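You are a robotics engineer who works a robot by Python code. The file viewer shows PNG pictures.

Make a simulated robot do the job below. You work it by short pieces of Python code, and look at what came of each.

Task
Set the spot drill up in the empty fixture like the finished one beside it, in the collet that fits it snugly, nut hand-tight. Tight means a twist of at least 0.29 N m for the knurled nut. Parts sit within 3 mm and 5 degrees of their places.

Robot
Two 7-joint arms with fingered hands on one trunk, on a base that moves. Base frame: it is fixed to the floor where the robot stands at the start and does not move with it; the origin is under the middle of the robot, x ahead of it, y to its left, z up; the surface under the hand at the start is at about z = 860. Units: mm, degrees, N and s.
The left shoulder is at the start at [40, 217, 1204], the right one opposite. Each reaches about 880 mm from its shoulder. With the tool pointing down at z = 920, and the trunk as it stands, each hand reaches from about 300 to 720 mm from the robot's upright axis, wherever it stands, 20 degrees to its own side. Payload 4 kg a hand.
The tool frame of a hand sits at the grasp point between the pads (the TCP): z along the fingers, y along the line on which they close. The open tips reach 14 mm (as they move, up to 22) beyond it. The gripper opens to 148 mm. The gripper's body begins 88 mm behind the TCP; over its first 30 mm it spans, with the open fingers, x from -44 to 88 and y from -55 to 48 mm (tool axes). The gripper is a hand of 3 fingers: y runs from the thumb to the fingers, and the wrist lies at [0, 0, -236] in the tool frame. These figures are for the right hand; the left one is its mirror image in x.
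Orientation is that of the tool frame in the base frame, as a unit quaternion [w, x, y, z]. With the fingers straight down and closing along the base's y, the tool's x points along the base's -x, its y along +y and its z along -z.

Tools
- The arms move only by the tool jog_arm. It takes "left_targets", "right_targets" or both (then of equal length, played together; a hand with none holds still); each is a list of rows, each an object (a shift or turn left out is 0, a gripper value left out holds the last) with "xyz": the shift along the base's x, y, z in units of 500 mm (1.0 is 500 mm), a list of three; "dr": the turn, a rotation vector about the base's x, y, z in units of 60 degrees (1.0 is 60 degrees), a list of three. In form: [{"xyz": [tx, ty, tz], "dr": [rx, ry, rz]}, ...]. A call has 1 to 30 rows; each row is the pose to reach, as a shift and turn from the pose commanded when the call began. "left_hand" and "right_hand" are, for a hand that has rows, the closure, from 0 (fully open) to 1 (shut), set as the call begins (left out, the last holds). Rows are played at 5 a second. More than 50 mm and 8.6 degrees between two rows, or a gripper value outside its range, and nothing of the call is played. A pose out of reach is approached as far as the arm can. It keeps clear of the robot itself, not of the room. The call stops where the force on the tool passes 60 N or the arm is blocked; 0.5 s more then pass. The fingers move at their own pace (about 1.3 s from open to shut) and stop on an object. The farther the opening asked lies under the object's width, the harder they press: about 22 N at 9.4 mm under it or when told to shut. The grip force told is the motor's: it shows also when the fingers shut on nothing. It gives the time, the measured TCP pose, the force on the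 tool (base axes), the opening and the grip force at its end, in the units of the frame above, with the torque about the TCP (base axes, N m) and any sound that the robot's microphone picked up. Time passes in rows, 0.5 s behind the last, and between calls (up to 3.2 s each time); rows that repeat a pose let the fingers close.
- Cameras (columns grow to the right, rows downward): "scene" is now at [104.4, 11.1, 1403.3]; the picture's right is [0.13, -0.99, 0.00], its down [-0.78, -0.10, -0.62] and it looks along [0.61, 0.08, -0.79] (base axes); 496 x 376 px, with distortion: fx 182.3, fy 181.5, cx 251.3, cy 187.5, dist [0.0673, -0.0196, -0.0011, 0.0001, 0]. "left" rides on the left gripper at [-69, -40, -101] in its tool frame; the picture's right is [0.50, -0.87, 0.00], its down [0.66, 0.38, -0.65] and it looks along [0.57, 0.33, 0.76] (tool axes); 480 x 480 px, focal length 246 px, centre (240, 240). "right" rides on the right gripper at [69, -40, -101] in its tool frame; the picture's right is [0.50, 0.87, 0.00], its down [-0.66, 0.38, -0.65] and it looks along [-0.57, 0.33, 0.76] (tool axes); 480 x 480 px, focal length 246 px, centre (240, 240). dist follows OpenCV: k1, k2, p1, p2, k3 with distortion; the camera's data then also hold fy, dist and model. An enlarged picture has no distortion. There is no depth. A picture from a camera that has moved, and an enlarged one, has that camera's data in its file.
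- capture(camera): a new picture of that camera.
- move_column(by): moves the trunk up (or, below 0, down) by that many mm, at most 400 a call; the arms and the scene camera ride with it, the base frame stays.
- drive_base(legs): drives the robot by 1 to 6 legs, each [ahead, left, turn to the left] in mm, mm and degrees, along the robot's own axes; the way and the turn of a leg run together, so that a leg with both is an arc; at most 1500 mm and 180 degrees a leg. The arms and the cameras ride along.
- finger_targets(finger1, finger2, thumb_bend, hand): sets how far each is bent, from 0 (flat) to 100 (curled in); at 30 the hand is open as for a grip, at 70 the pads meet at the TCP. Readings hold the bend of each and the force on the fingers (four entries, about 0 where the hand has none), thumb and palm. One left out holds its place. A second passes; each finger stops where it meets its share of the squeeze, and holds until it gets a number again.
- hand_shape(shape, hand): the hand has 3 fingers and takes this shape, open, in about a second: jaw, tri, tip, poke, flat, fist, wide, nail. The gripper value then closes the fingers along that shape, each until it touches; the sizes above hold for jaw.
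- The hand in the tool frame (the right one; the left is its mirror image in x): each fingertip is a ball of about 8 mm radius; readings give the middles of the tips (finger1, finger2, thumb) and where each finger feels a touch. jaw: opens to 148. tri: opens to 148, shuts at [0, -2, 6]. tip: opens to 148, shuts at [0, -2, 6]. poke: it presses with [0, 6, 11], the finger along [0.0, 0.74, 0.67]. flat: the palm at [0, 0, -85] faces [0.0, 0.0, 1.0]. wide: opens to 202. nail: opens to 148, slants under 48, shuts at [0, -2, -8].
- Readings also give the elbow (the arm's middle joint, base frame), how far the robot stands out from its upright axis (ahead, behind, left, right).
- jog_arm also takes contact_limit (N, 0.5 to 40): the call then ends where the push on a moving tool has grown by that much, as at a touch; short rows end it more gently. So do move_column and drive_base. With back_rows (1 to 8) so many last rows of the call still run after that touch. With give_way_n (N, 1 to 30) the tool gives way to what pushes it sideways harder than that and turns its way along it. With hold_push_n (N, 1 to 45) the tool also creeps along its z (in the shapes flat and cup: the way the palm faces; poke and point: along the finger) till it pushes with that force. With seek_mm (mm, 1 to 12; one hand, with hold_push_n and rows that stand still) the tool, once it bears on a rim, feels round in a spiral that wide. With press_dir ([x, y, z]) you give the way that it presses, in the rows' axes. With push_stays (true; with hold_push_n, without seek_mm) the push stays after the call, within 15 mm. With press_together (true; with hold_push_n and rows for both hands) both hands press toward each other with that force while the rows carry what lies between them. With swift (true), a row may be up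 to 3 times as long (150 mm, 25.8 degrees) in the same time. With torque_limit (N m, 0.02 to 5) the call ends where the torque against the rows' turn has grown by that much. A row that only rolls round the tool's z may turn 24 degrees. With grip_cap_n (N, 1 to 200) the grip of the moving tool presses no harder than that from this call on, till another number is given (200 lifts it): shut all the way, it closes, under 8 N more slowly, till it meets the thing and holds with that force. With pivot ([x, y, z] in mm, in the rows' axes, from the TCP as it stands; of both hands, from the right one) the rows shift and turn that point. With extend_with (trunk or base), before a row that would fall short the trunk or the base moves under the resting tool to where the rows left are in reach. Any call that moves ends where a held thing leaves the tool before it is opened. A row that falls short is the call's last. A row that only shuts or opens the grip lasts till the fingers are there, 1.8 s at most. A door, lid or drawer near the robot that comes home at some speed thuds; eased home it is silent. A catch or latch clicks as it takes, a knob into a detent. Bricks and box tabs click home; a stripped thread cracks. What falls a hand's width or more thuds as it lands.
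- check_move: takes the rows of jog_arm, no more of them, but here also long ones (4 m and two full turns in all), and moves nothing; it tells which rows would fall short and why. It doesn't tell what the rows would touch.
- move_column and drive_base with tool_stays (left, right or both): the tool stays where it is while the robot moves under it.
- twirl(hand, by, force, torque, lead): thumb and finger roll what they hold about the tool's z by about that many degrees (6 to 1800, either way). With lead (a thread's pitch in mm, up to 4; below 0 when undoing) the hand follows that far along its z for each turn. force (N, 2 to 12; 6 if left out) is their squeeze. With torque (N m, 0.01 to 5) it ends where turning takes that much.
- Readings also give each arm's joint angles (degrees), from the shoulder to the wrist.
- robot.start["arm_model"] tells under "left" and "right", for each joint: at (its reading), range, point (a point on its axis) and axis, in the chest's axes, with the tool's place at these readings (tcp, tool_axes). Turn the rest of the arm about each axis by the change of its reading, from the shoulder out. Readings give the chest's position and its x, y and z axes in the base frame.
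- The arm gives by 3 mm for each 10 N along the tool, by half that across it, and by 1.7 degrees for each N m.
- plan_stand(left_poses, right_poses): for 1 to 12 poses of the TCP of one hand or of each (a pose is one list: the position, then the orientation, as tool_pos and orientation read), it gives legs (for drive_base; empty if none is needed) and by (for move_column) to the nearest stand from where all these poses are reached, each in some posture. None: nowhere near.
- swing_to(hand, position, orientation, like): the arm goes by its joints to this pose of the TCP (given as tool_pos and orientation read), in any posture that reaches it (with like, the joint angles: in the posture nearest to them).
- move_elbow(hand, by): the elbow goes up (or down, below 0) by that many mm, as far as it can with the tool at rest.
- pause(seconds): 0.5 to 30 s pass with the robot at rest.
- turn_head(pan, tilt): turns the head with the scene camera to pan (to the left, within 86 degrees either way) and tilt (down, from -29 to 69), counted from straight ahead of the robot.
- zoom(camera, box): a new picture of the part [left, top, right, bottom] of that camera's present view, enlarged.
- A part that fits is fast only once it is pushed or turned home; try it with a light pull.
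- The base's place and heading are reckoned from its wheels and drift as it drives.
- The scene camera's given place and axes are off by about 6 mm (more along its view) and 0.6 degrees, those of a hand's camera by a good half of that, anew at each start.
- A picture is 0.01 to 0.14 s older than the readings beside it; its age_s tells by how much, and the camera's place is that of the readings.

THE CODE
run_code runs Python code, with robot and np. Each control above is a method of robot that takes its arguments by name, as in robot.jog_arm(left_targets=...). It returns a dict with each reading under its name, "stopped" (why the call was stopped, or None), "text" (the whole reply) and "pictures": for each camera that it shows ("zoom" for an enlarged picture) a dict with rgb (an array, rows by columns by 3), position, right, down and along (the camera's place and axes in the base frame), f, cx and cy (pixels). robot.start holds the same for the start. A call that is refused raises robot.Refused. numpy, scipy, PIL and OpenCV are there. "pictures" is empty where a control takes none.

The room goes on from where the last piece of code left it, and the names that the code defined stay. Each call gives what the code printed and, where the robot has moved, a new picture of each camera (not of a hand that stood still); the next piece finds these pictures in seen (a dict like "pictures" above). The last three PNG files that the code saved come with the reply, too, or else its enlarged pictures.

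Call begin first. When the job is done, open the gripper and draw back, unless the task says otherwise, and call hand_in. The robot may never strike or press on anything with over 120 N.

Request:
begin()

```text
The code runs in /workdir/runs/start0.
time: 0.0
left_tool_pos: [375.8, 252.6, 1124.5]
left_orientation: [-0.001, 0.0, 1.0, 0.001]
left_force: [-0.1, 0.2, 0.5]
left_ft_torque: [0.04, -0.01, -0.04]
left_opening: 148.0
left_grasp_force: 0.0
left_shape: jaw
left_bend: [30.0, 30.0, 30.0]
left_finger forces: [0.1, 0.0, 0.1, 0.0, 0.0, 0.0]
left_fingertips: [[-70.8, 40.4, 6.0], [71.6, 39.9, 5.4], [0.8, -82.4, 6.1]]
left_joint angles: [111.3, 54.7, -84.3, 122.8, -112.6, 128.0, -64.5]
left_elbow: [258.1, 494.6, 1294.3]
right_tool_pos: [439.7, -100.3, 1206.2]
right_orientation: [0.0, 0.0, 1.0, 0.0]
right_force: [-0.2, -0.4, -0.6]
right_ft_torque: [-0.01, -0.02, 0.0]
right_opening: 147.9
right_grasp_force: 0.1
right_shape: jaw
right_bend: [30.0, 30.0, 30.0]
right_finger forces: [0.1, 0.1, 0.0, 0.1, 0.0, 0.1]
right_fingertips: [[71.1, 40.9, 5.9], [-71.3, 41.0, 6.3], [0.2, -82.9, 5.3]]
right_joint angles: [117.1, 26.4, -83.9, 96.9, -110.9, 131.2, 117.5]
right_elbow: [341.9, -352.2, 1360.8]
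trunk travel left (down, up): [-375.0, 131.0]
robot x, y, heading: [-1.4, 0.7, 0.1]
stands out: [523.0, 276.0, 565.0, 417.0]
chest position: [4.6, 2.6, 1204.2]
chest axes: [[1.0, 0.0, -0.0042], [0.0, 1.0, -0.0008], [0.0042, 0.0008, 1.0]]
head pan, tilt: [7.3, 51.6]
at 0 s; pictures: scene, right, left
```

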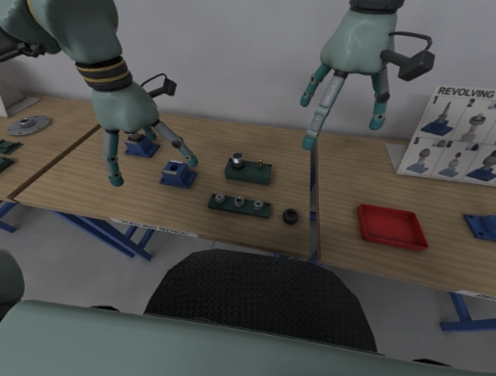

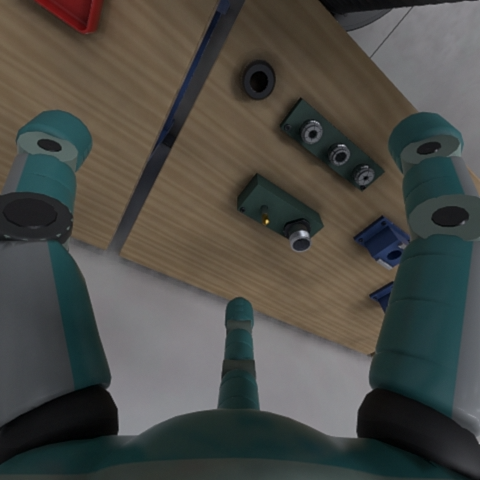

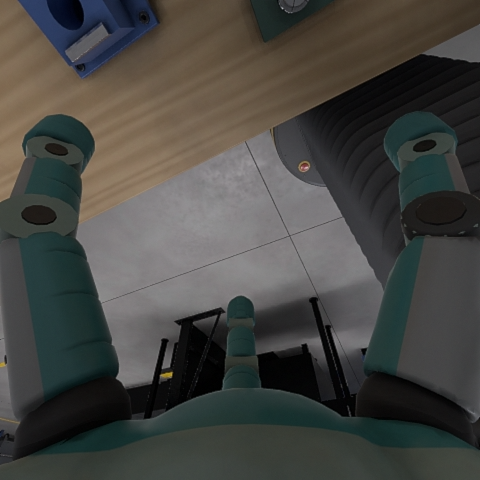

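```python
import numpy as np, cv2
from PIL import Image
print(robot.start.keys())
for k,v in robot.start['pictures'].items():
    print(k,{a:b for a,b in v.items() if a!='rgb'})
def save(p,name):
    Image.fromarray(np.asarray(p['rgb']).astype(np.uint8)).save(name)
z1=robot.zoom(camera='scene',box=[190,130,320,240]); save(z1['pictures']['zoom'],'a.png')
z2=robot.zoom(camera='scene',box=[110,110,210,200]); save(z2['pictures']['zoom'],'b.png')
z3=robot.zoom(camera='right',box=[220,50,430,300]); save(z3['pictures']['zoom'],'c.png')
print({a:b for a,b in z1['pictures']['zoom'].items() if a!='rgb'}, z1['pictures']['zoom']['rgb'].shape)
print(robot.start['arm_model'])
```

```text
dict_keys(['stopped', 'text', 'time', 'left_tool_pos', 'left_orientation', 'left_force', 'left_ft_torque', 'left_opening', 'left_grasp_force', 'left_shape', 'left_bend', 'left_finger forces', 'left_fingertips', 'left_joint angles', 'left_elbow', 'right_tool_pos', 'right_orientation', 'right_force', 'right_ft_torque', 'right_opening', 'right_grasp_force', 'right_shape', 'right_bend', 'right_finger forces', 'right_fingertips', 'right_joint angles', 'right_elbow', 'trunk travel left (down, up)', 'robot x, y, heading', 'stands out', 'chest position', 'chest axes', 'head pan, tilt', 'pictures', 'arm_model'])
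scene {'position': array([ 104.4,   11.1, 1403.3]), 'right': array([ 1.269e-01, -9.919e-01,  2.000e-04]), 'down': array([-0.7803, -0.0999, -0.6174]), 'along': array([ 0.6124,  0.0781, -0.7867]), 'f': 182.3, 'cx': 251.3, 'cy': 187.5, 'fy': 181.5, 'dist': array([ 0.0673, -0.0196, -0.0011,  0.0001,  0.    ]), 'model': 'radial', 'age_s': 0.021}
right {'position': array([ 371.8, -139.2, 1308.2]), 'right': array([-0.4989,  0.8667,  0.0018]), 'down': array([0.6576, 0.3772, 0.6521]), 'along': array([ 0.5645,  0.3266, -0.7581]), 'f': 245.7, 'cx': 240.0, 'cy': 240.0, 'age_s': 0.027}
left {'position': array([ 443.7,  212.6, 1224.1]), 'right': array([-0.5007, -0.8656,  0.0013]), 'down': array([-0.6544,  0.3795,  0.654 ]), 'along': array([-0.5666,  0.3266, -0.7565]), 'f': 245.7, 'cx': 240.0, 'cy': 240.0, 'age_s': 0.022}
{'position': array([ 104.4,   11.1, 1403.3]), 'right': array([ 1.269e-01, -9.919e-01,  2.000e-04]), 'down': array([-0.7803, -0.0999, -0.6174]), 'along': array([ 0.6124,  0.0781, -0.7867]), 'f': 623.0, 'cx': 235.5, 'cy': 195.7, 'age_s': 0.021} (375, 496, 3)
{'left': {'at': [111.31, 54.7, -84.26, 122.82, -112.57, 128.01, -64.46], 'range': [[-66.0, 170.0], [-23.0, 147.0], [-147.0, 147.0], [2.0, 144.0], [-164.0, 164.0], [-164.0, 164.0], [-172.0, 172.0]], 'point': [[34.9, 145.5, 1.1], [34.9, 215.6, 1.1], [93.8, 305.0, 24.5], [252.9, 496.3, 90.7], [305.9, 425.3, 121.3], [364.9, 250.4, 161.6], [365.3, 250.5, 106.6]], 'axis': [[0.0, -1.0, -0.0008], [-0.3673, -0.0007, 0.9301], [-0.5375, -0.8159, -0.2129], [0.4415, -0.0571, -0.8955], [-0.3125, 0.9257, -0.2131], [0.3695, 0.781, 0.5036], [-0.0074, -0.0008, 1.0]], 'slides': [False, False, False, False, False, False, False], 'tcp': [366.7, 250.6, -74.1], 'tool_axes': [[-1.0, -0.0001, -0.0074], [-0.0002, 1.0, 0.0008], [0.0074, 0.0008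, -1.0]]}, 'right': {'at': [117.1, 26.41, -83.89, 96.92, -110.86, 131.18, 117.46], 'range': [[-66.0, 170.0], [-23.0, 147.0], [-147.0, 147.0], [2.0, 144.0], [-164.0, 164.0], [-164.0, 164.0], [-172.0, 172.0]], 'point': [[34.9, -147.3, 0.9], [34.9, -217.5, 0.8], [122.1, -266.3, 45.8], [335.9, -353.3, 159.9], [382.7, -280.0, 195.1], [429.1, -102.9, 241.7], [429.4, -102.8, 186.7]], 'axis': [[0.0, -1.0, -0.0008], [0.4592, 0.0007, -0.8883], [0.7956, -0.4451, 0.4109], [-0.4987, -0.096, 0.8615], [0.2456, 0.9374, 0.2467], [-0.396, 0.7693, -0.5014], [0.0065, 0.0017, -1.0]], 'slides': [False, False, False, False, False, False, False], 'tcp': [430.6, -102.5, 6.1], 'tool_axes': [[-1.0, 0.0001, -0.0065], [0.0001, 1.0, 0.0017], [0.0065, 0.0017, -1.0]]}}
at 0 s; pictures: a.png, b.png, c.png
```

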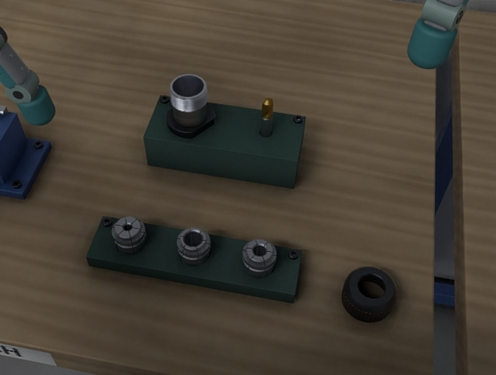

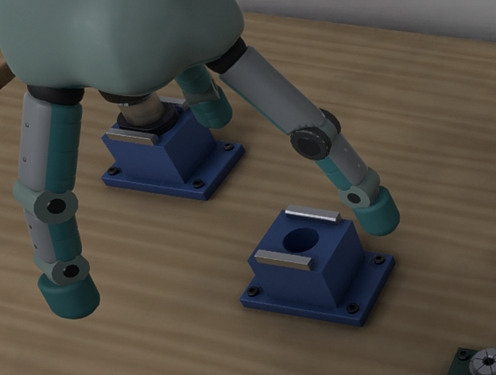

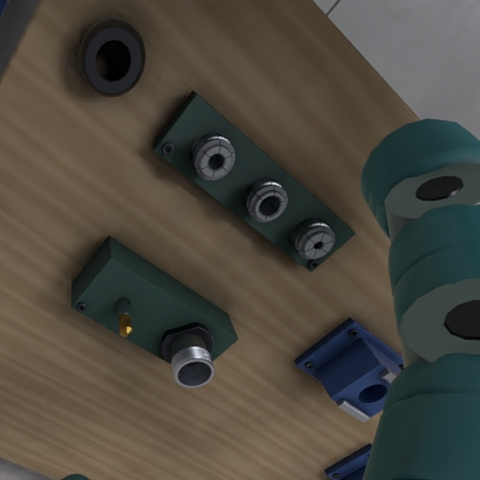

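```python
from scipy.spatial.transform import Rotation as Rot
def ray(p,u,v):
    f=p['f']; fy=p.get('fy',f)
    if 'dist' in p and p.get('dist') is not None and np.any(p['dist']):
        K=np.array([[f,0,p['cx']],[0,fy,p['cy']],[0,0,1.]])
        x,y=cv2.undistortPoints(np.array([[[u,v]]],float),K,np.array(p['dist'],float))[0,0]
    else:
        x=(u-p['cx'])/f; y=(v-p['cy'])/fy
    d=np.array(p['along'])+x*np.array(p['right'])+y*np.array(p['down'])
    return np.array(p['position'],float), d/np.linalg.norm(d)
def atz(p,u,v,z):
    o,d=ray(p,u,v); return o+d*(z-o[2])/d[2]
def proj(p,X):
    r=np.array(X,float)-np.array(p['position']); f=p['f']; fy=p.get('fy',f)
    x=r@np.array(p['right']);y=r@np.array(p['down']);z=r@np.array(p['along'])
    x/=z;y/=z
    if 'dist' in p and p.get('dist') is not None:
        k1,k2,p1,p2,k3=p['dist']; r2=x*x+y*y; s=1+k1*r2+k2*r2*r2
        x,y=x*s+2*p1*x*y+p2*(r2+2*x*x), y*s+p1*(r2+2*y*y)+2*p2*x*y
    return np.array([p['cx']+f*x,p['cy']+fy*y])
def tri(*obs):
    A=np.zeros((3,3));b=np.zeros(3);R=[]
    for p,u,v in obs:
        o,d=ray(p,u,v);M=np.eye(3)-np.outer(d,d);A+=M;b+=M@o;R.append((o,M))
    X=np.linalg.solve(A,b)
    return np.round(X,1),[round(float(np.linalg.norm(M@(X-o))),1) for o,M in R]
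A=z1['pictures']['zoom'];B=z2['pictures']['zoom'];C=z3['pictures']['zoom']
print('holder top',tri((A,188,87),(C,193,372)))
print('drill tip',tri((A,268,99),(C,126,334)))
print('c1',tri((A,128,227),(C,317,243)))
print('c2',tri((A,194,238),(C,269,205)))
print('c3',tri((A,260,250),(C,216,161)))
print('nut',tri((A,371,284),(C,113,60)))
print('fix hole',tri((B,300,241),(C,373,394)))
print('rack corner',tri((A,296,301),(C,194,91)))
print('fin',atz(B,147,115,920))
r=robot.jog_arm(left_targets=[{'xyz':[-0.02*i/5,0.3*i/5,0.2*i/5]} for i in range(1,6)])
print(r['text'])
```

```text
holder top (array([588.1, 121.9, 955.1]), [3.2, 3.2])
drill tip (array([581.5,  36.5, 954.9]), [2.8, 2.8])
c1 (array([435.4, 156. , 906.7]), [4.2, 4.2])
c2 (array([430.8,  90.4, 907.7]), [3.7, 3.7])
c3 (array([425.4,  26. , 907.6]), [3.9, 3.9])
nut (array([410.2, -81.9, 893.2]), [5.4, 5.4])
fix hole (array([531.1, 346.4, 921.2]), [2.0, 2.0])
rack corner (array([396.1, -12.4, 872. ]), [3.2, 3.2])
fin [684.85436979 571.2660519  920.        ]
time: 2.3
left_tool_pos: [364.1, 402.1, 1226.6]
left_orientation: [-0.001, 0.0, 1.0, 0.0]
left_force: [-0.7, 0.1, -0.1]
left_ft_torque: [-0.01, -0.01, 0.0]
left_opening: 148.0
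left_grasp_force: 0.0
left_shape: jaw
left_bend: [30.0, 30.0, 30.0]
left_finger forces: [0.0, 0.0, 0.1, 0.1, 0.1, 0.0]
left_fingertips: [[-70.8, 40.4, 6.0], [71.6, 39.9, 5.4], [0.8, -82.4, 6.1]]
left_joint angles: [142.6, 66.3, -108.1, 103.5, -125.6, 152.1, -113.6]
left_elbow: [153.5, 540.5, 1336.1]
right_tool_pos: [439.8, -100.1, 1206.1]
right_orientation: [-0.001, 0.0, 1.0, -0.001]
right_force: [0.1, -0.7, 0.0]
right_ft_torque: [0.02, -0.05, 0.02]
right_opening: 147.9
right_grasp_force: 0.0
right_shape: jaw
right_bend: [30.0, 30.0, 30.0]
right_finger forces: [0.0, 0.0, 0.0, 0.1, 0.0, 0.0]
right_fingertips: [[71.1, 40.9, 5.9], [-71.3, 41.0, 6.3], [0.2, -82.9, 5.3]]
right_joint angles: [117.1, 26.4, -84.0, 96.8, -110.9, 131.2, 117.3]
right_elbow: [341.9, -352.2, 1360.8]
left joints allow a turn about the tool's z of: [60.0, -290.0]
trunk travel left (down, up): [-375.0, 131.0]
robot x, y, heading: [-1.4, 0.7, 0.1]
stands out: [524.0, 276.0, 613.0, 416.0]
chest position: [3.9, 0.3, 1203.4]
chest axes: [[1.0, 0.0, -0.0038], [0.0, 1.0, -0.0012], [0.0038, 0.0012, 1.0]]
head pan, tilt: [7.3, 51.6]
at 2 s; pictures: scene, left
```

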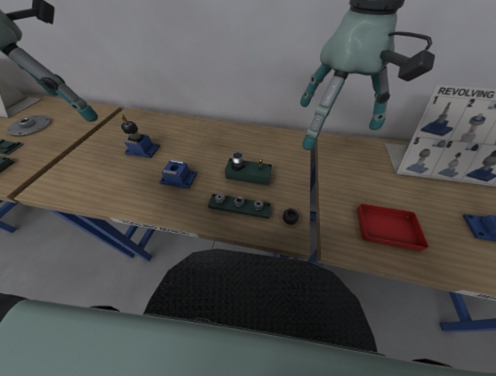

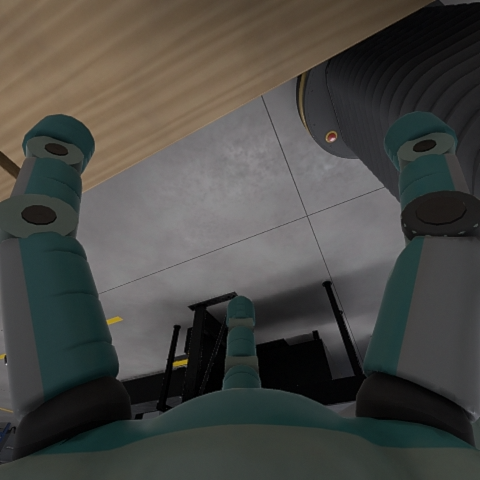

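```python
def zoom(cam,box,name=None):
    p=robot.zoom(camera=cam,box=[int(b) for b in box])['pictures']['zoom']
    if name: save(p,name)
    return p
F=zoom('scene',[105,105,175,163],'a.png')
G=zoom('scene',[215,145,280,190],'b.png')
H=zoom('scene',[150,150,210,195],'c.png')
```

```text
at 2 s; pictures: a.png, b.png, c.png
```

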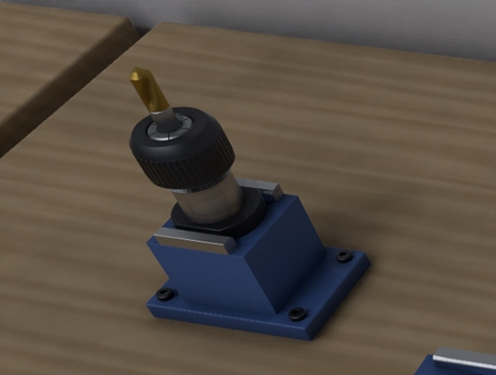

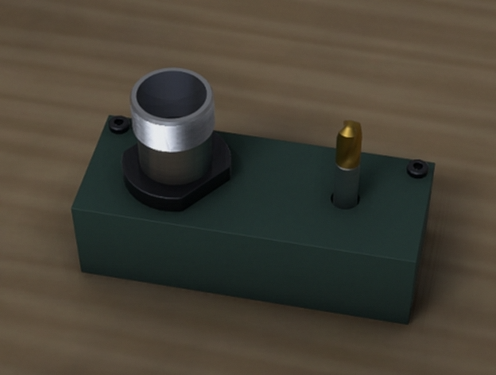

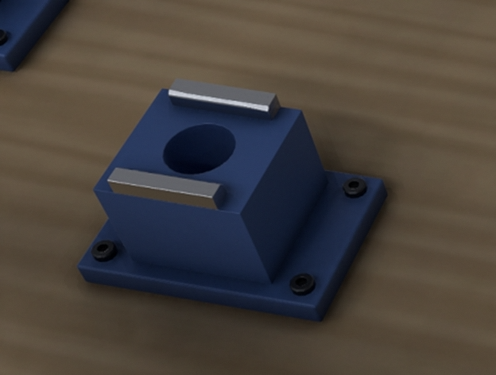

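```python
S=seen['scene']
for uv in [(140,255),(12,230),(443,326),(230,250),(150,310),(375,340)]:
    print(uv,atz(S,*uv,0).round())
r=robot.turn_head(pan=60,tilt=60)
save(robot.capture(camera='scene')['pictures']['scene'],'a.png')
r=robot.turn_head(pan=0,tilt=50)
```

```text
(140, 255) [457. 888.   0.]
(12, 230) [ 530. 1965.    0.]
(443, 326) [  302. -1107.     0.]
(230, 250) [570. 235.   0.]
(150, 310) [146. 654.   0.]
(375, 340) [ 179. -694.    0.]
at 6 s; pictures: scene, a.png
```

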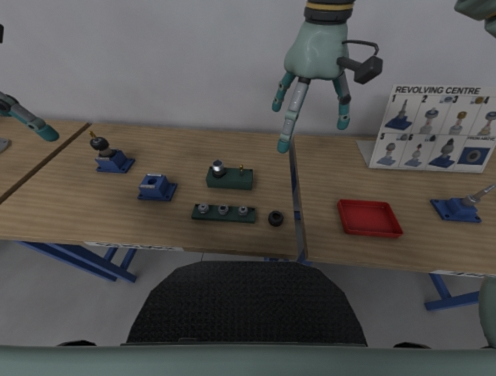

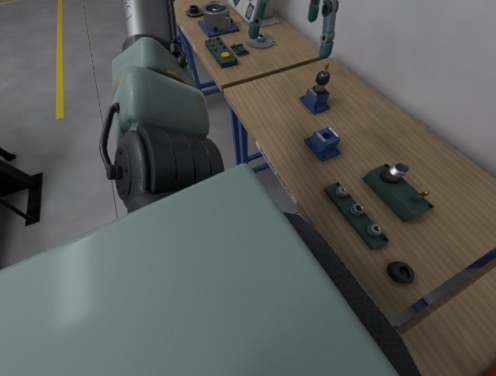

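```python
S=seen['scene']
for uv in [(5,236),(85,241),(200,249),(298,257),(310,260),(480,272)]:
    print(uv,atz(S,*uv,865).round())
zoom('scene',[70,215,190,275],'a.png');
zoom('scene',[360,75,496,185],'b.png');
```

```text
(5, 236) [361. 742. 865.]
(85, 241) [344. 499. 865.]
(200, 249) [316. 155. 865.]
(298, 257) [ 293. -134.  865.]
(310, 260) [ 285. -166.  865.]
(480, 272) [ 262. -609.  865.]
at 6 s; pictures: a.png, b.png
```

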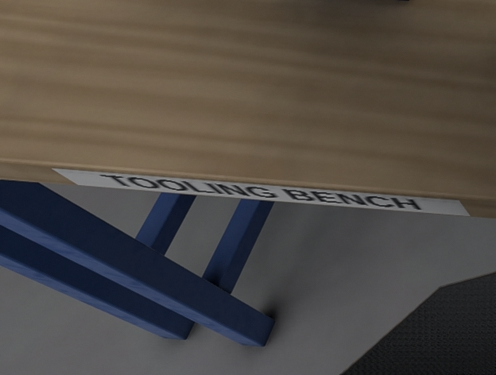

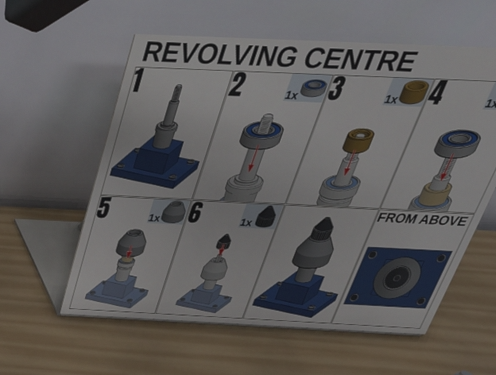

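```python
r=robot.drive_base(legs=[[0,250,0]])
print(r['text'])
```

```text
time: 8.3
left_tool_pos: [364.2, 648.5, 1225.5]
left_orientation: [-0.001, 0.001, 1.0, 0.0]
left_force: [-0.4, 0.7, 0.1]
left_ft_torque: [0.0, -0.02, 0.05]
left_opening: 148.0
left_grasp_force: 0.1
left_shape: jaw
left_bend: [30.0, 30.0, 30.0]
left_finger forces: [0.0, 0.1, 0.1, 0.1, 0.0, 0.1]
left_fingertips: [[-70.8, 40.4, 6.0], [71.6, 39.9, 5.4], [0.8, -82.4, 6.1]]
left_joint angles: [142.6, 66.3, -108.1, 103.6, -125.6, 152.1, -113.5]
left_elbow: [152.6, 784.8, 1335.4]
right_tool_pos: [441.3, 145.1, 1205.8]
right_orientation: [-0.001, 0.001, 1.0, 0.0]
right_force: [0.3, -0.6, 1.3]
right_ft_torque: [0.04, 0.02, 0.04]
right_opening: 147.9
right_grasp_force: 0.2
right_shape: jaw
right_bend: [30.0, 30.0, 30.0]
right_finger forces: [0.0, 0.0, 0.0, 0.0, 0.1, 0.0]
right_fingertips: [[71.1, 40.9, 5.9], [-71.3, 41.0, 6.3], [0.2, -82.9, 5.3]]
right_joint angles: [117.1, 26.5, -84.0, 96.8, -110.9, 131.2, 117.2]
right_elbow: [340.6, -104.5, 1360.1]
trunk travel left (down, up): [-375.0, 131.0]
robot x, y, heading: [3.7, 248.6, -0.2]
stands out: [524.0, 276.0, 613.0, 417.0]
chest position: [6.1, 249.7, 1203.9]
chest axes: [[1.0, -0.0018, -0.0038], [0.0018, 1.0, -0.0009], [0.0038, 0.0009, 1.0]]
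head pan, tilt: [0.1, 50.0]
at 8 s; pictures: scene, right, left
```

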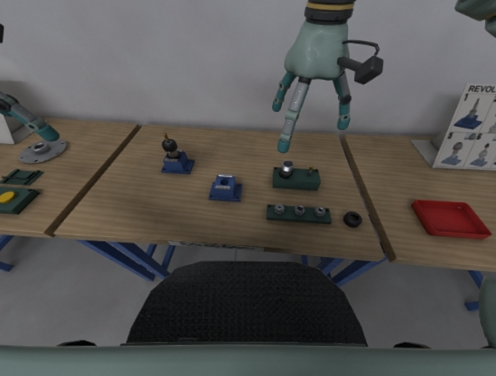

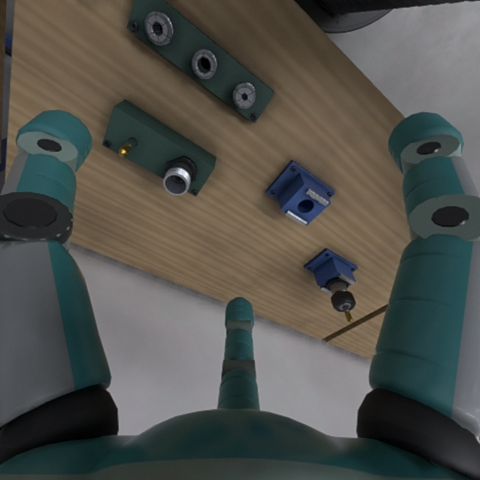

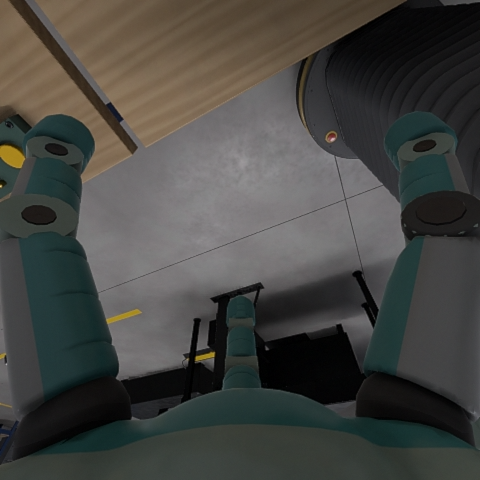

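```python
R0=Rot.from_quat([0,1,0,0])
def q2R(q): return Rot.from_quat([q[1],q[2],q[3],q[0]])
def R2q(R):
    x,y,z,w=R.as_quat(); return [w,x,y,z]
def Ryaw(yaw): return Rot.from_euler('z',yaw,degrees=True)*R0
last=r
def upd(r):
    global last
    last=r; return r
def pose(h): return np.array(last[h+'_tool_pos'],float), q2R(last[h+'_orientation'])
def yawof(h):
    m=(pose(h)[1]*R0.inv()).as_matrix(); return np.degrees(np.arctan2(m[1,0],m[0,0]))
def tilt(h):
    z=pose(h)[1].as_matrix()[:,2]; return np.degrees(z[:2]).round(2)
def st(h='right',r=None):
    r=r or last
    print(h,'t',r['time'],'pos',r[h+'_tool_pos'],'yaw %.1f'%yawof(h),'tilt',tilt(h),'F',r[h+'_force'],'T',r[h+'_ft_torque'],'open',r[h+'_opening'],'grip',r[h+'_grasp_force'],'j7',r[h+'_joint angles'][6],'stop',r['stopped'])
def rows(d,rv,step=35,astep=7.5,n=None):
    d=np.array(d,float);rv=np.array(rv,float)
    if n is None: n=max(1,int(np.ceil(max(np.linalg.norm(d)/step,np.linalg.norm(rv)/astep))))
    return [{'xyz':list(d*i/n/500),'dr':list(rv*i/n/60)} for i in range(1,n+1)]
def rel(h,d=(0,0,0),rv=(0,0,0),step=35,astep=7.5,n=None,hold=0,grip=None,**kw):
    rw=rows(d,rv,step,astep,n); rw=rw+[rw[-1]]*hold
    assert len(rw)<=30,len(rw)
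    a={h+'_targets':rw}
    if grip is not None: a[h+'_hand']=grip
    return upd(robot.jog_arm(**a,**kw))
def goto(h,p,R=None,dyaw=None,**kw):
    p0,Rc=pose(h)
    rv=np.zeros(3)
    if R is not None: rv=np.degrees((R*Rc.inv()).as_rotvec())
    return rel(h,np.array(p,float)-p0,rv,**kw)
def cap(cam,name=None):
    p=robot.capture(camera=cam)['pictures'][cam]
    if name: save(p,name)
    return p
def zat(cam,X,w,name=None,base=None):
    p=base or cap(cam); u,v=proj(p,X); Hh,Ww=p['rgb'].shape[:2]; h=w*Hh/Ww
    u=min(max(u,w/2),Ww-w/2); v=min(max(v,h/2),Hh-h/2)
    return zoom(cam,[round(u-w/2),round(v-h/2),round(u+w/2),round(v+h/2)],name)
goto('right',[560,70,1050],Ryaw(0)); st()
P1=cap('right')
P1h=zat('right',[588,122,935],110,'a.png',P1)
P1d=zat('right',[581,36,935],110,'b.png',P1)
```

```text
right t 10.8 pos [559.9, 71.3, 1050.0] yaw -0.1 tilt [-0.11 -0.11] F [0.4, -0.7, -0.4] T [0.02, -0.01, 0.01] open 147.9 grip 0.1 j7 104.4 stop None
at 11 s; pictures: scene, right, a.png, b.png
```

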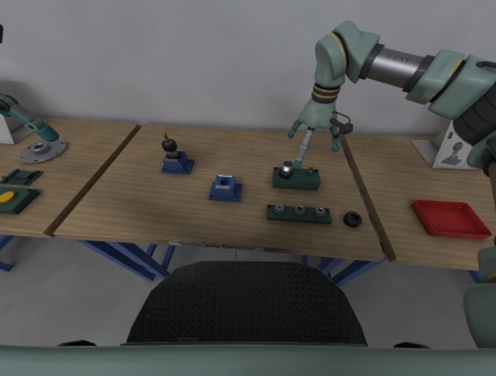

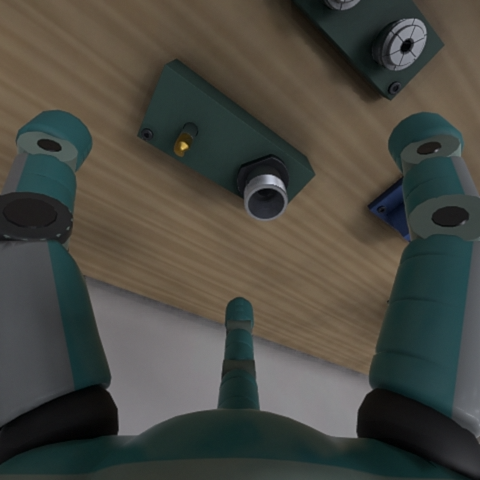

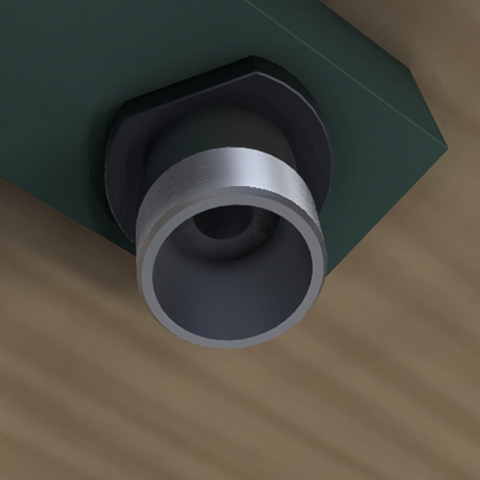

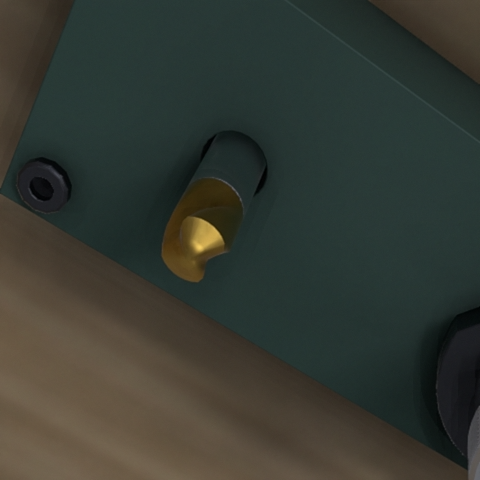

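```python
def view(h,name,targets):
    P=cap(h); out={'full':P,'pose':pose(h)}
    for k,(X,w) in targets.items():
        out[k]=zat(h,X,w,None,P); out[k]['pose']=pose(h)
    P['pose']=pose(h)
    V[name]=out; return out
V={}
for p in (P1,P1h,P1d): p['pose']=pose('right')
V['h0']={'full':P1,'h':P1h,'d':P1d}
def mont(ps,name):
    Image.fromarray(np.hstack([np.asarray(p['rgb'] if isinstance(p,dict) else p).astype(np.uint8) for p in ps])).save(name)
T={'h':([588,122,935],110),'d':([581,36,935],110)}
goto('right',[590,60,1050],Ryaw(90)); st(); v=view('right','h90',T); mont([v['full'],v['h'],v['d']],'a.png')
goto('right',[600,90,1050],Ryaw(180)); st(); v=view('right','h180',T); mont([v['full'],v['h'],v['d']],'b.png')
```

```text
right t 13.9 pos [588.2, 60.9, 1049.3] yaw 90.3 tilt [-0.32 -0.16] F [-0.4, 0.2, -0.4] T [-0.02, 0.0, -0.04] open 147.9 grip 0.1 j7 9.6 stop None
right t 16.9 pos [600.1, 86.9, 1050.4] yaw -180.0 tilt [-0.46  0.34] F [0.3, 1.4, -0.4] T [-0.03, -0.01, -0.01] open 147.9 grip 0.1 j7 -79.3 stop None
at 17 s; pictures: scene, right, a.png, b.png
```

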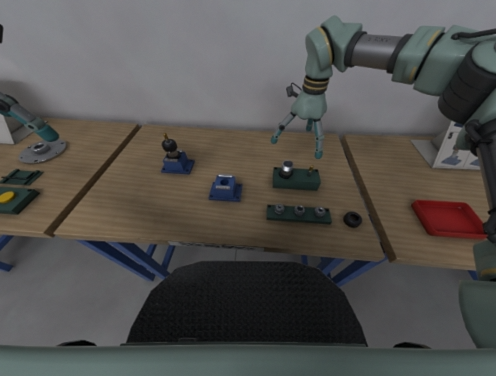

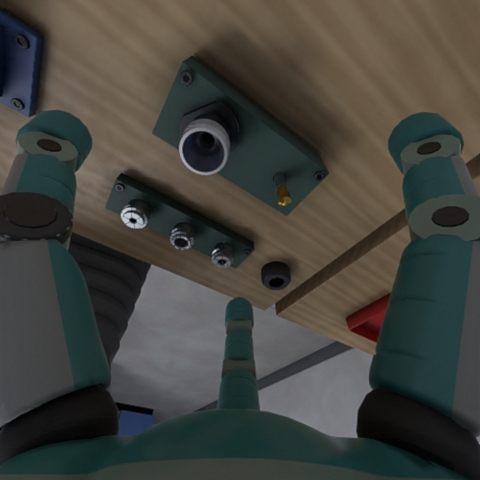

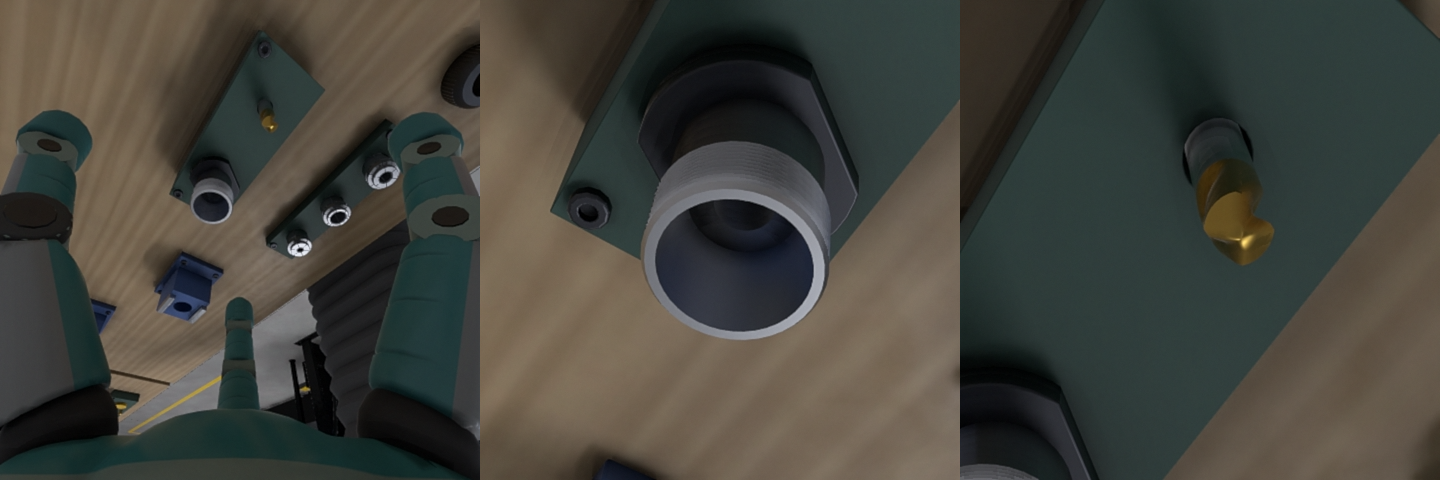

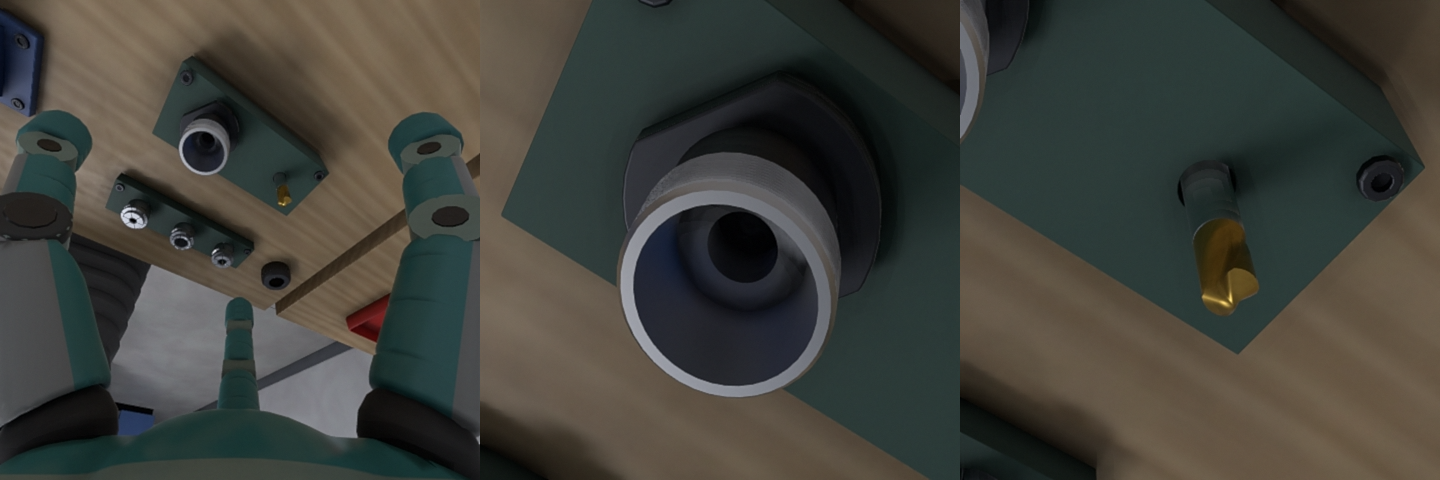

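```python
T={'c1':([436,156,903],90),'c2':([431,90,903],90),'c3':([426,26,903],90)}
goto('right',[450,110,1020],Ryaw(180)); st(); v=view('right','c180',T); mont([v['full'],v['c1'],v['c2'],v['c3']],'a.png')
goto('right',[430,70,1020],Ryaw(75)); st(); v=view('right','c90',T); mont([v['full'],v['c1'],v['c2'],v['c3']],'b.png')
goto('right',[420,70,1020],Ryaw(-20)); st(); v=view('right','c0',T); mont([v['full'],v['c1'],v['c2'],v['c3']],'c.png')
```

```text
right t 18.5 pos [449.9, 111.5, 1019.1] yaw 179.8 tilt [ 0.11 -0.  ] F [-0.3, 1.1, -0.5] T [-0.04, 0.01, 0.0] open 147.9 grip 0.0 j7 -44.2 stop None
right t 21.8 pos [430.3, 69.1, 1021.6] yaw 74.8 tilt [-0.27 -0.21] F [-0.1, -0.5, 0.4] T [0.01, 0.0, -0.02] open 147.9 grip 0.1 j7 55.4 stop None
right t 24.9 pos [420.6, 70.0, 1019.6] yaw -19.9 tilt [-0.15 -0.21] F [0.5, 0.1, 1.2] T [-0.04, -0.01, 0.0] open 147.9 grip 0.0 j7 146.3 stop None
at 25 s; pictures: scene, right, a.png, b.png, c.png
```

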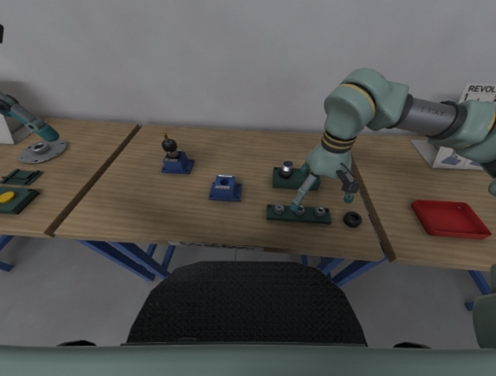

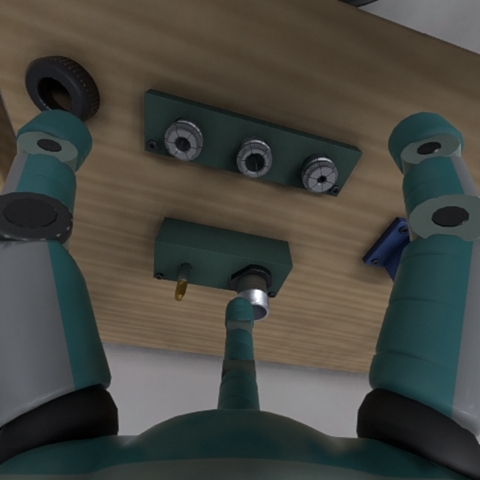

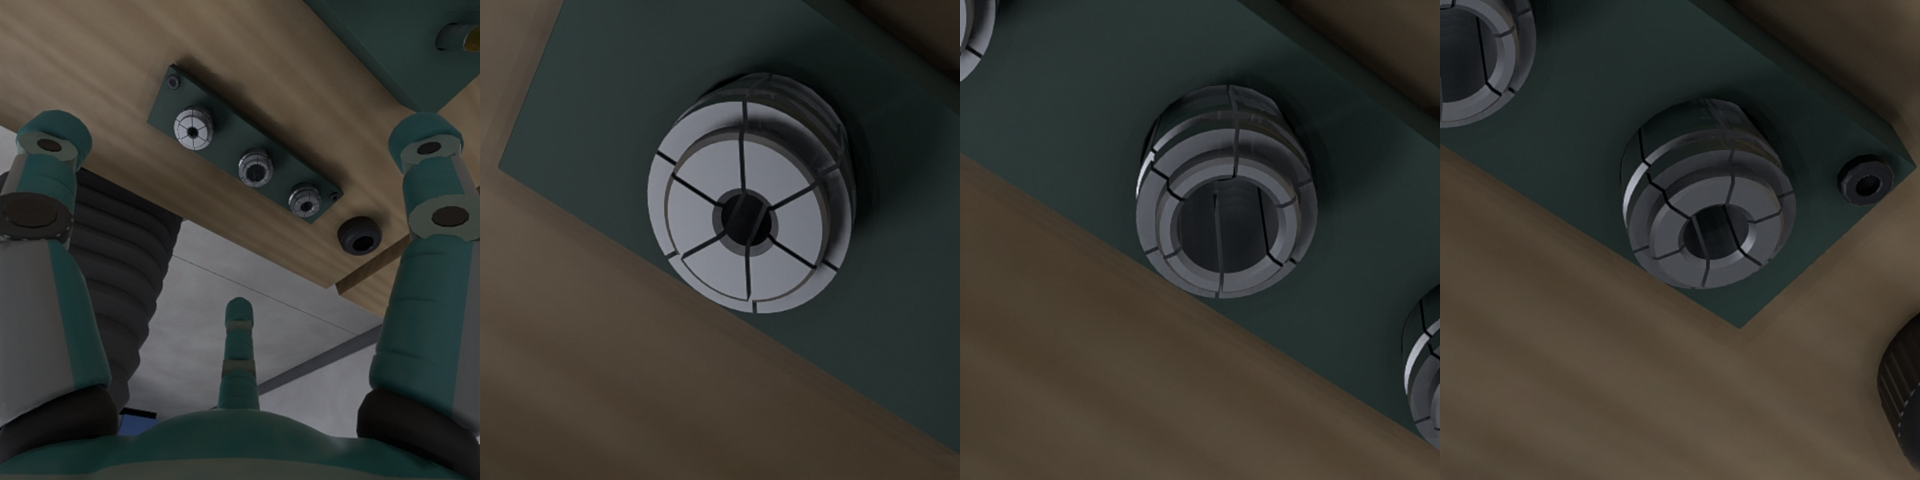

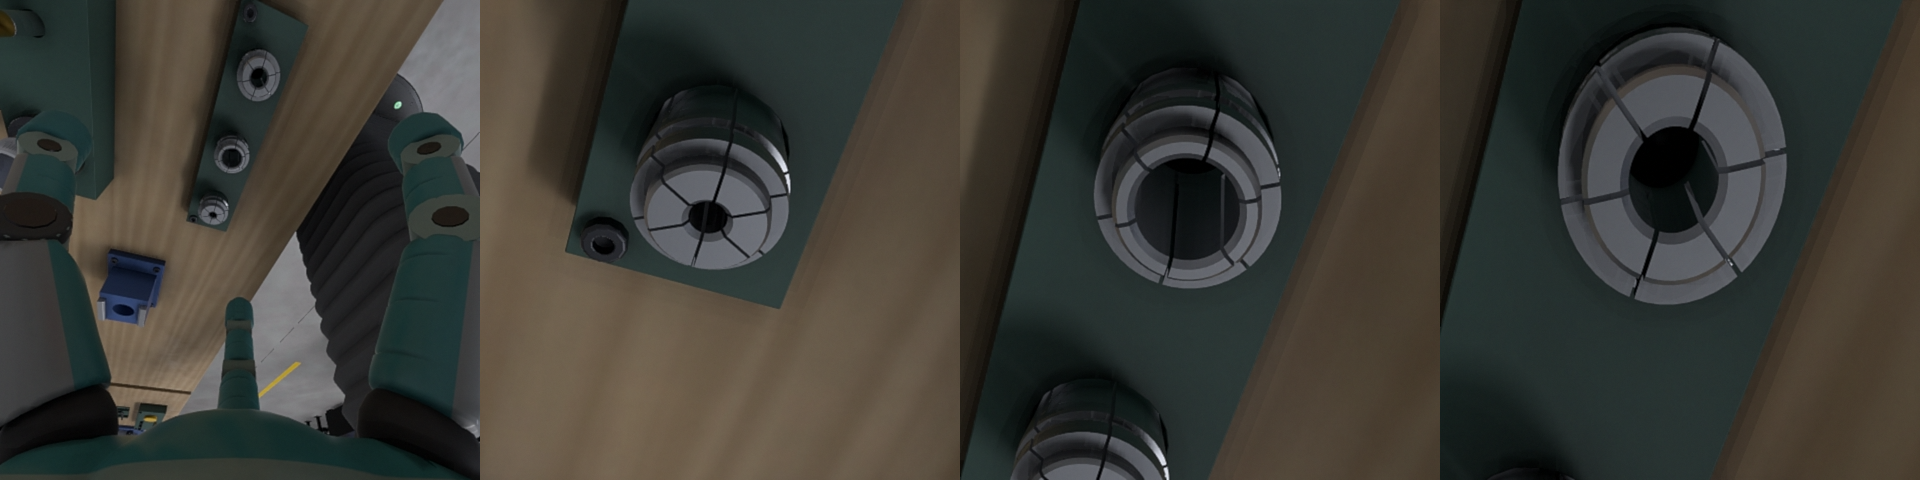

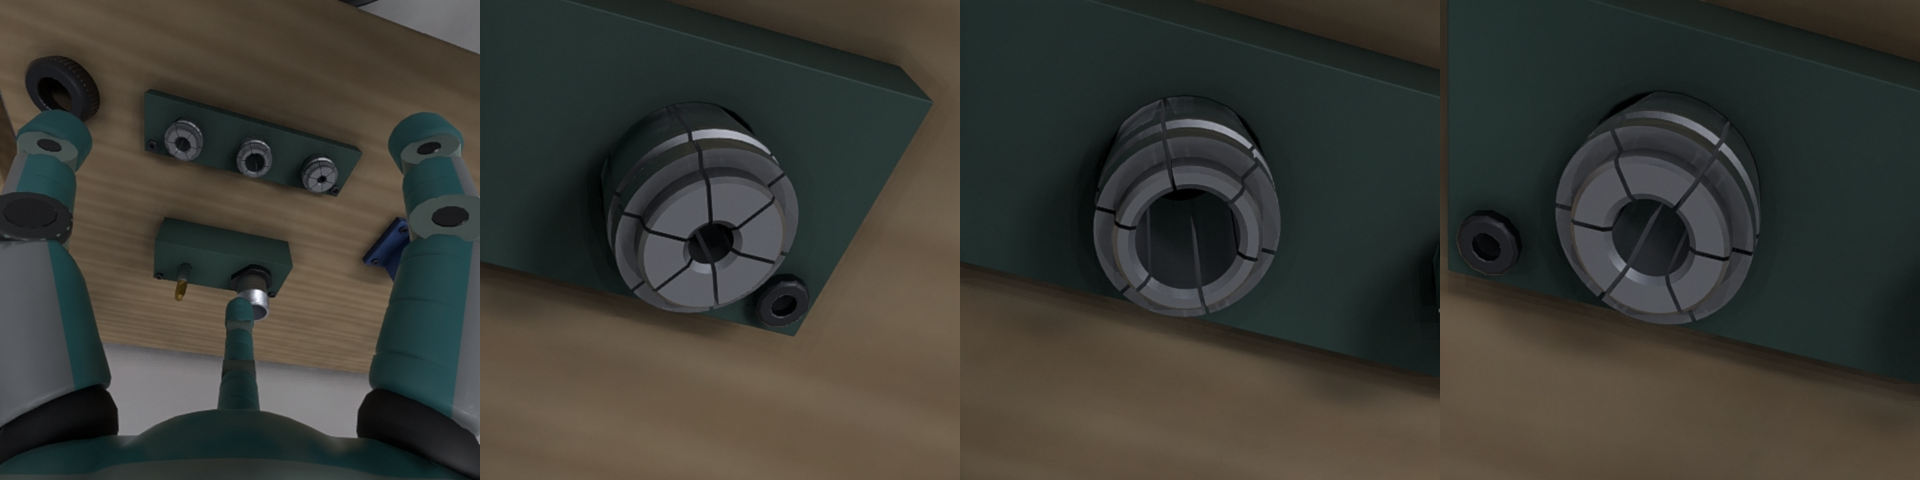

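```python
T={'n':([411,-82,885],110)}
goto('right',[400,-90,1000],Ryaw(0)); st(); v=view('right','n0',T); a=[v['full'],v['n']]
goto('right',[420,-100,1000],Ryaw(100)); st(); v=view('right','n90',T); mont(a+[v['full'],v['n']],'a.png')
goto('right',[450,0,1060],Ryaw(90))
goto('right',[535,320,1030],Ryaw(90)); st()
T={'f':([532,346,915],160),'g':([640,520,965],130)}
v=view('right','f90',T); mont([v['full'],v['f'],v['g']],'b.png')
goto('right',[520,335,1030],Ryaw(0)); st()
v=view('right','f0',T); mont([v['full'],v['f'],v['g']],'c.png')
```

```text
right t 27.2 pos [397.3, -89.0, 1001.7] yaw 0.3 tilt [0.11 0.34] F [-0.3, 0.5, 0.1] T [-0.05, 0.0, 0.0] open 147.9 grip 0.2 j7 105.0 stop None
right t 30.4 pos [421.4, -100.8, 997.4] yaw 100.1 tilt [-0.12  0.4 ] F [-1.0, 0.6, -0.4] T [-0.03, 0.0, -0.02] open 147.9 grip 0.1 j7 3.9 stop None
right t 34.5 pos [538.7, 319.4, 1028.1] yaw 89.8 tilt [-0.08 -0.24] F [0.9, 0.2, 0.1] T [-0.04, 0.01, 0.0] open 147.9 grip 0.0 j7 32.0 stop None
right t 38.3 pos [517.0, 334.2, 1032.0] yaw 0.0 tilt [ 0.23 -0.23] F [0.6, 0.1, -0.1] T [0.03, 0.01, 0.03] open 147.9 grip 0.1 j7 120.8 stop None
at 38 s; pictures: scene, right, a.png, b.png, c.png
```

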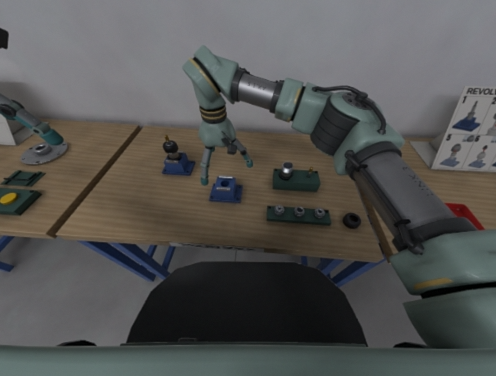

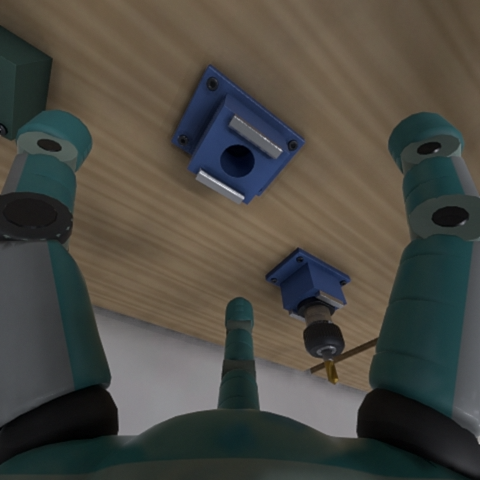

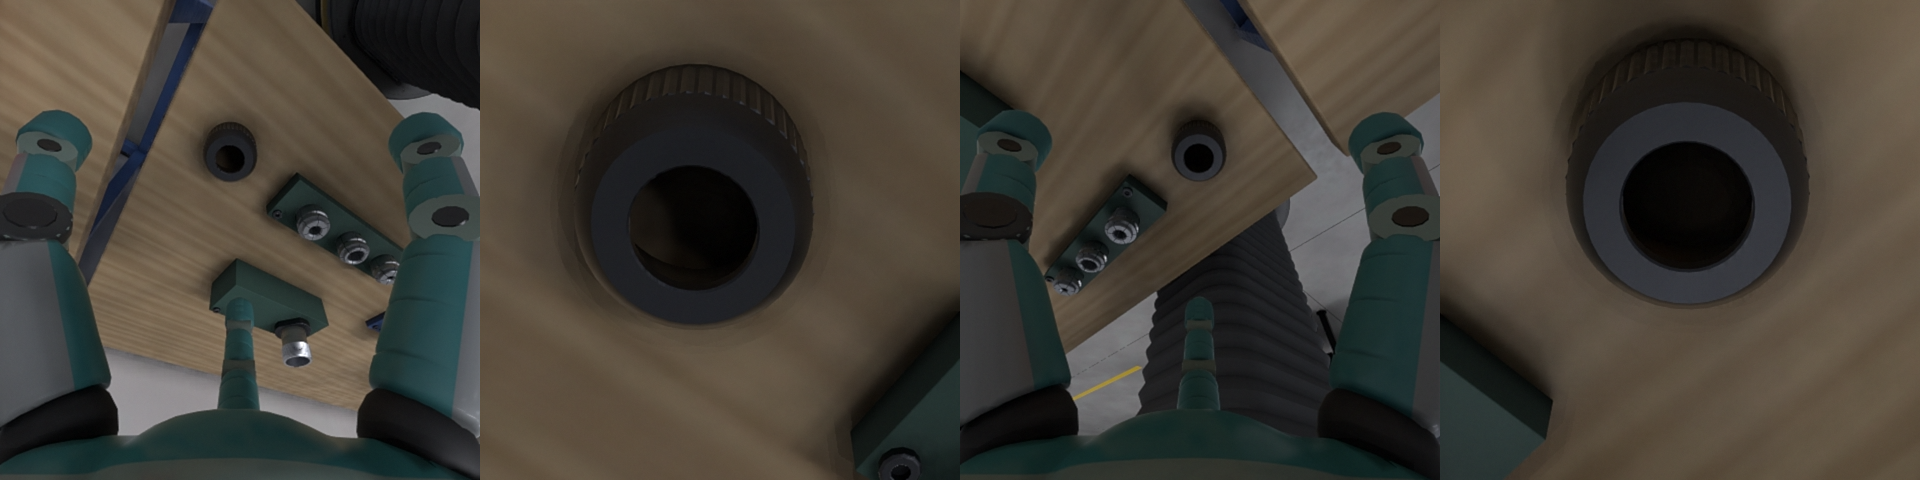

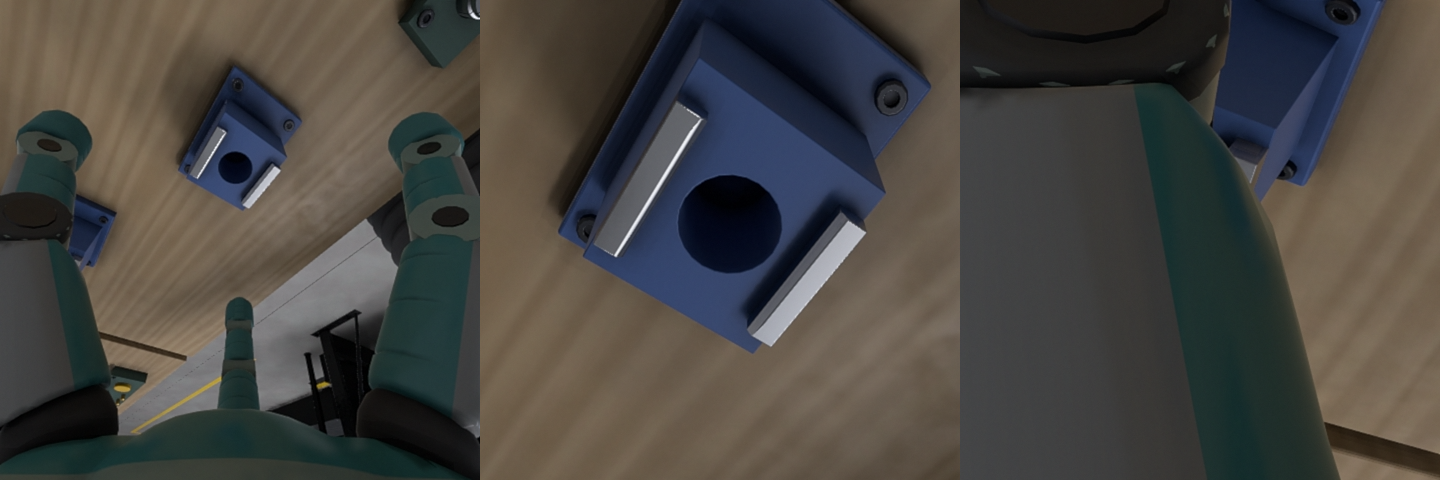

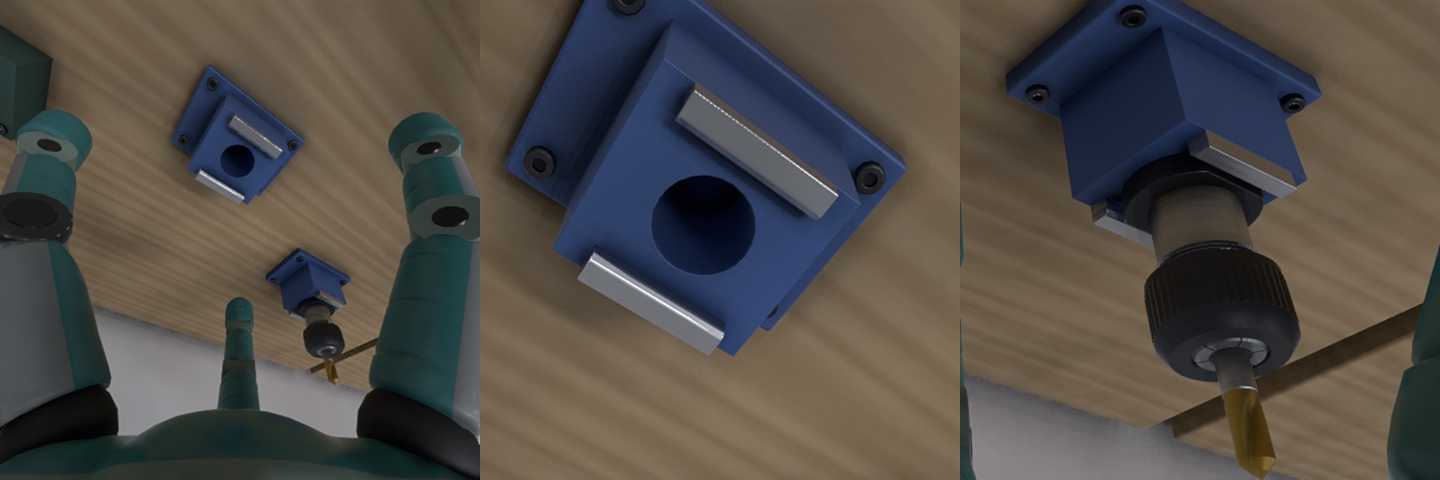

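```python
c=robot.capture(camera='right'); print(c.keys()); print(c['text'])
print(tri((V['f0']['g'],300,478),(F,135,68)))
goto('right',[560,450,1080],Ryaw(10)); st()
T={'g':([650,540,975],130),'gt':([650,540,1010],80)}
v=view('right','g0',T); mont([v['full'],v['g'],v['gt']],'a.png')
goto('right',[545,350,1060],Ryaw(100)); st()
goto('right',[545,350,1030],Ryaw(190)); st()
T={'f':([532,346,915],160)}
v=view('right','f180',T); mont([v['full'],v['f']],'b.png')
```

```text
dict_keys(['stopped', 'text', 'taken', 'pictures'])
taken
(array([ 692.1,  579.1, 1013.8]), [0.1, 0.1])
right t 40.4 pos [545.8, 411.3, 1065.3] yaw 6.8 tilt [-0.11 -0.01] F [0.5, 0.0, -0.9] T [0.01, -0.01, 0.02] open 147.9 grip 0.0 j7 99.3 stop None
right t 44.1 pos [544.6, 351.7, 1058.9] yaw 100.0 tilt [-0.32 -0.03] F [-0.4, 0.6, 0.3] T [-0.01, 0.04, 0.02] open 147.9 grip 0.0 j7 17.5 stop None
right t 47.1 pos [546.5, 350.7, 1029.2] yaw -169.8 tilt [-0.59  0.18] F [-0.2, -0.3, 0.5] T [-0.02, -0.02, 0.03] open 147.9 grip 0.0 j7 -69.4 stop None
at 47 s; pictures: scene, right, a.png, b.png
```

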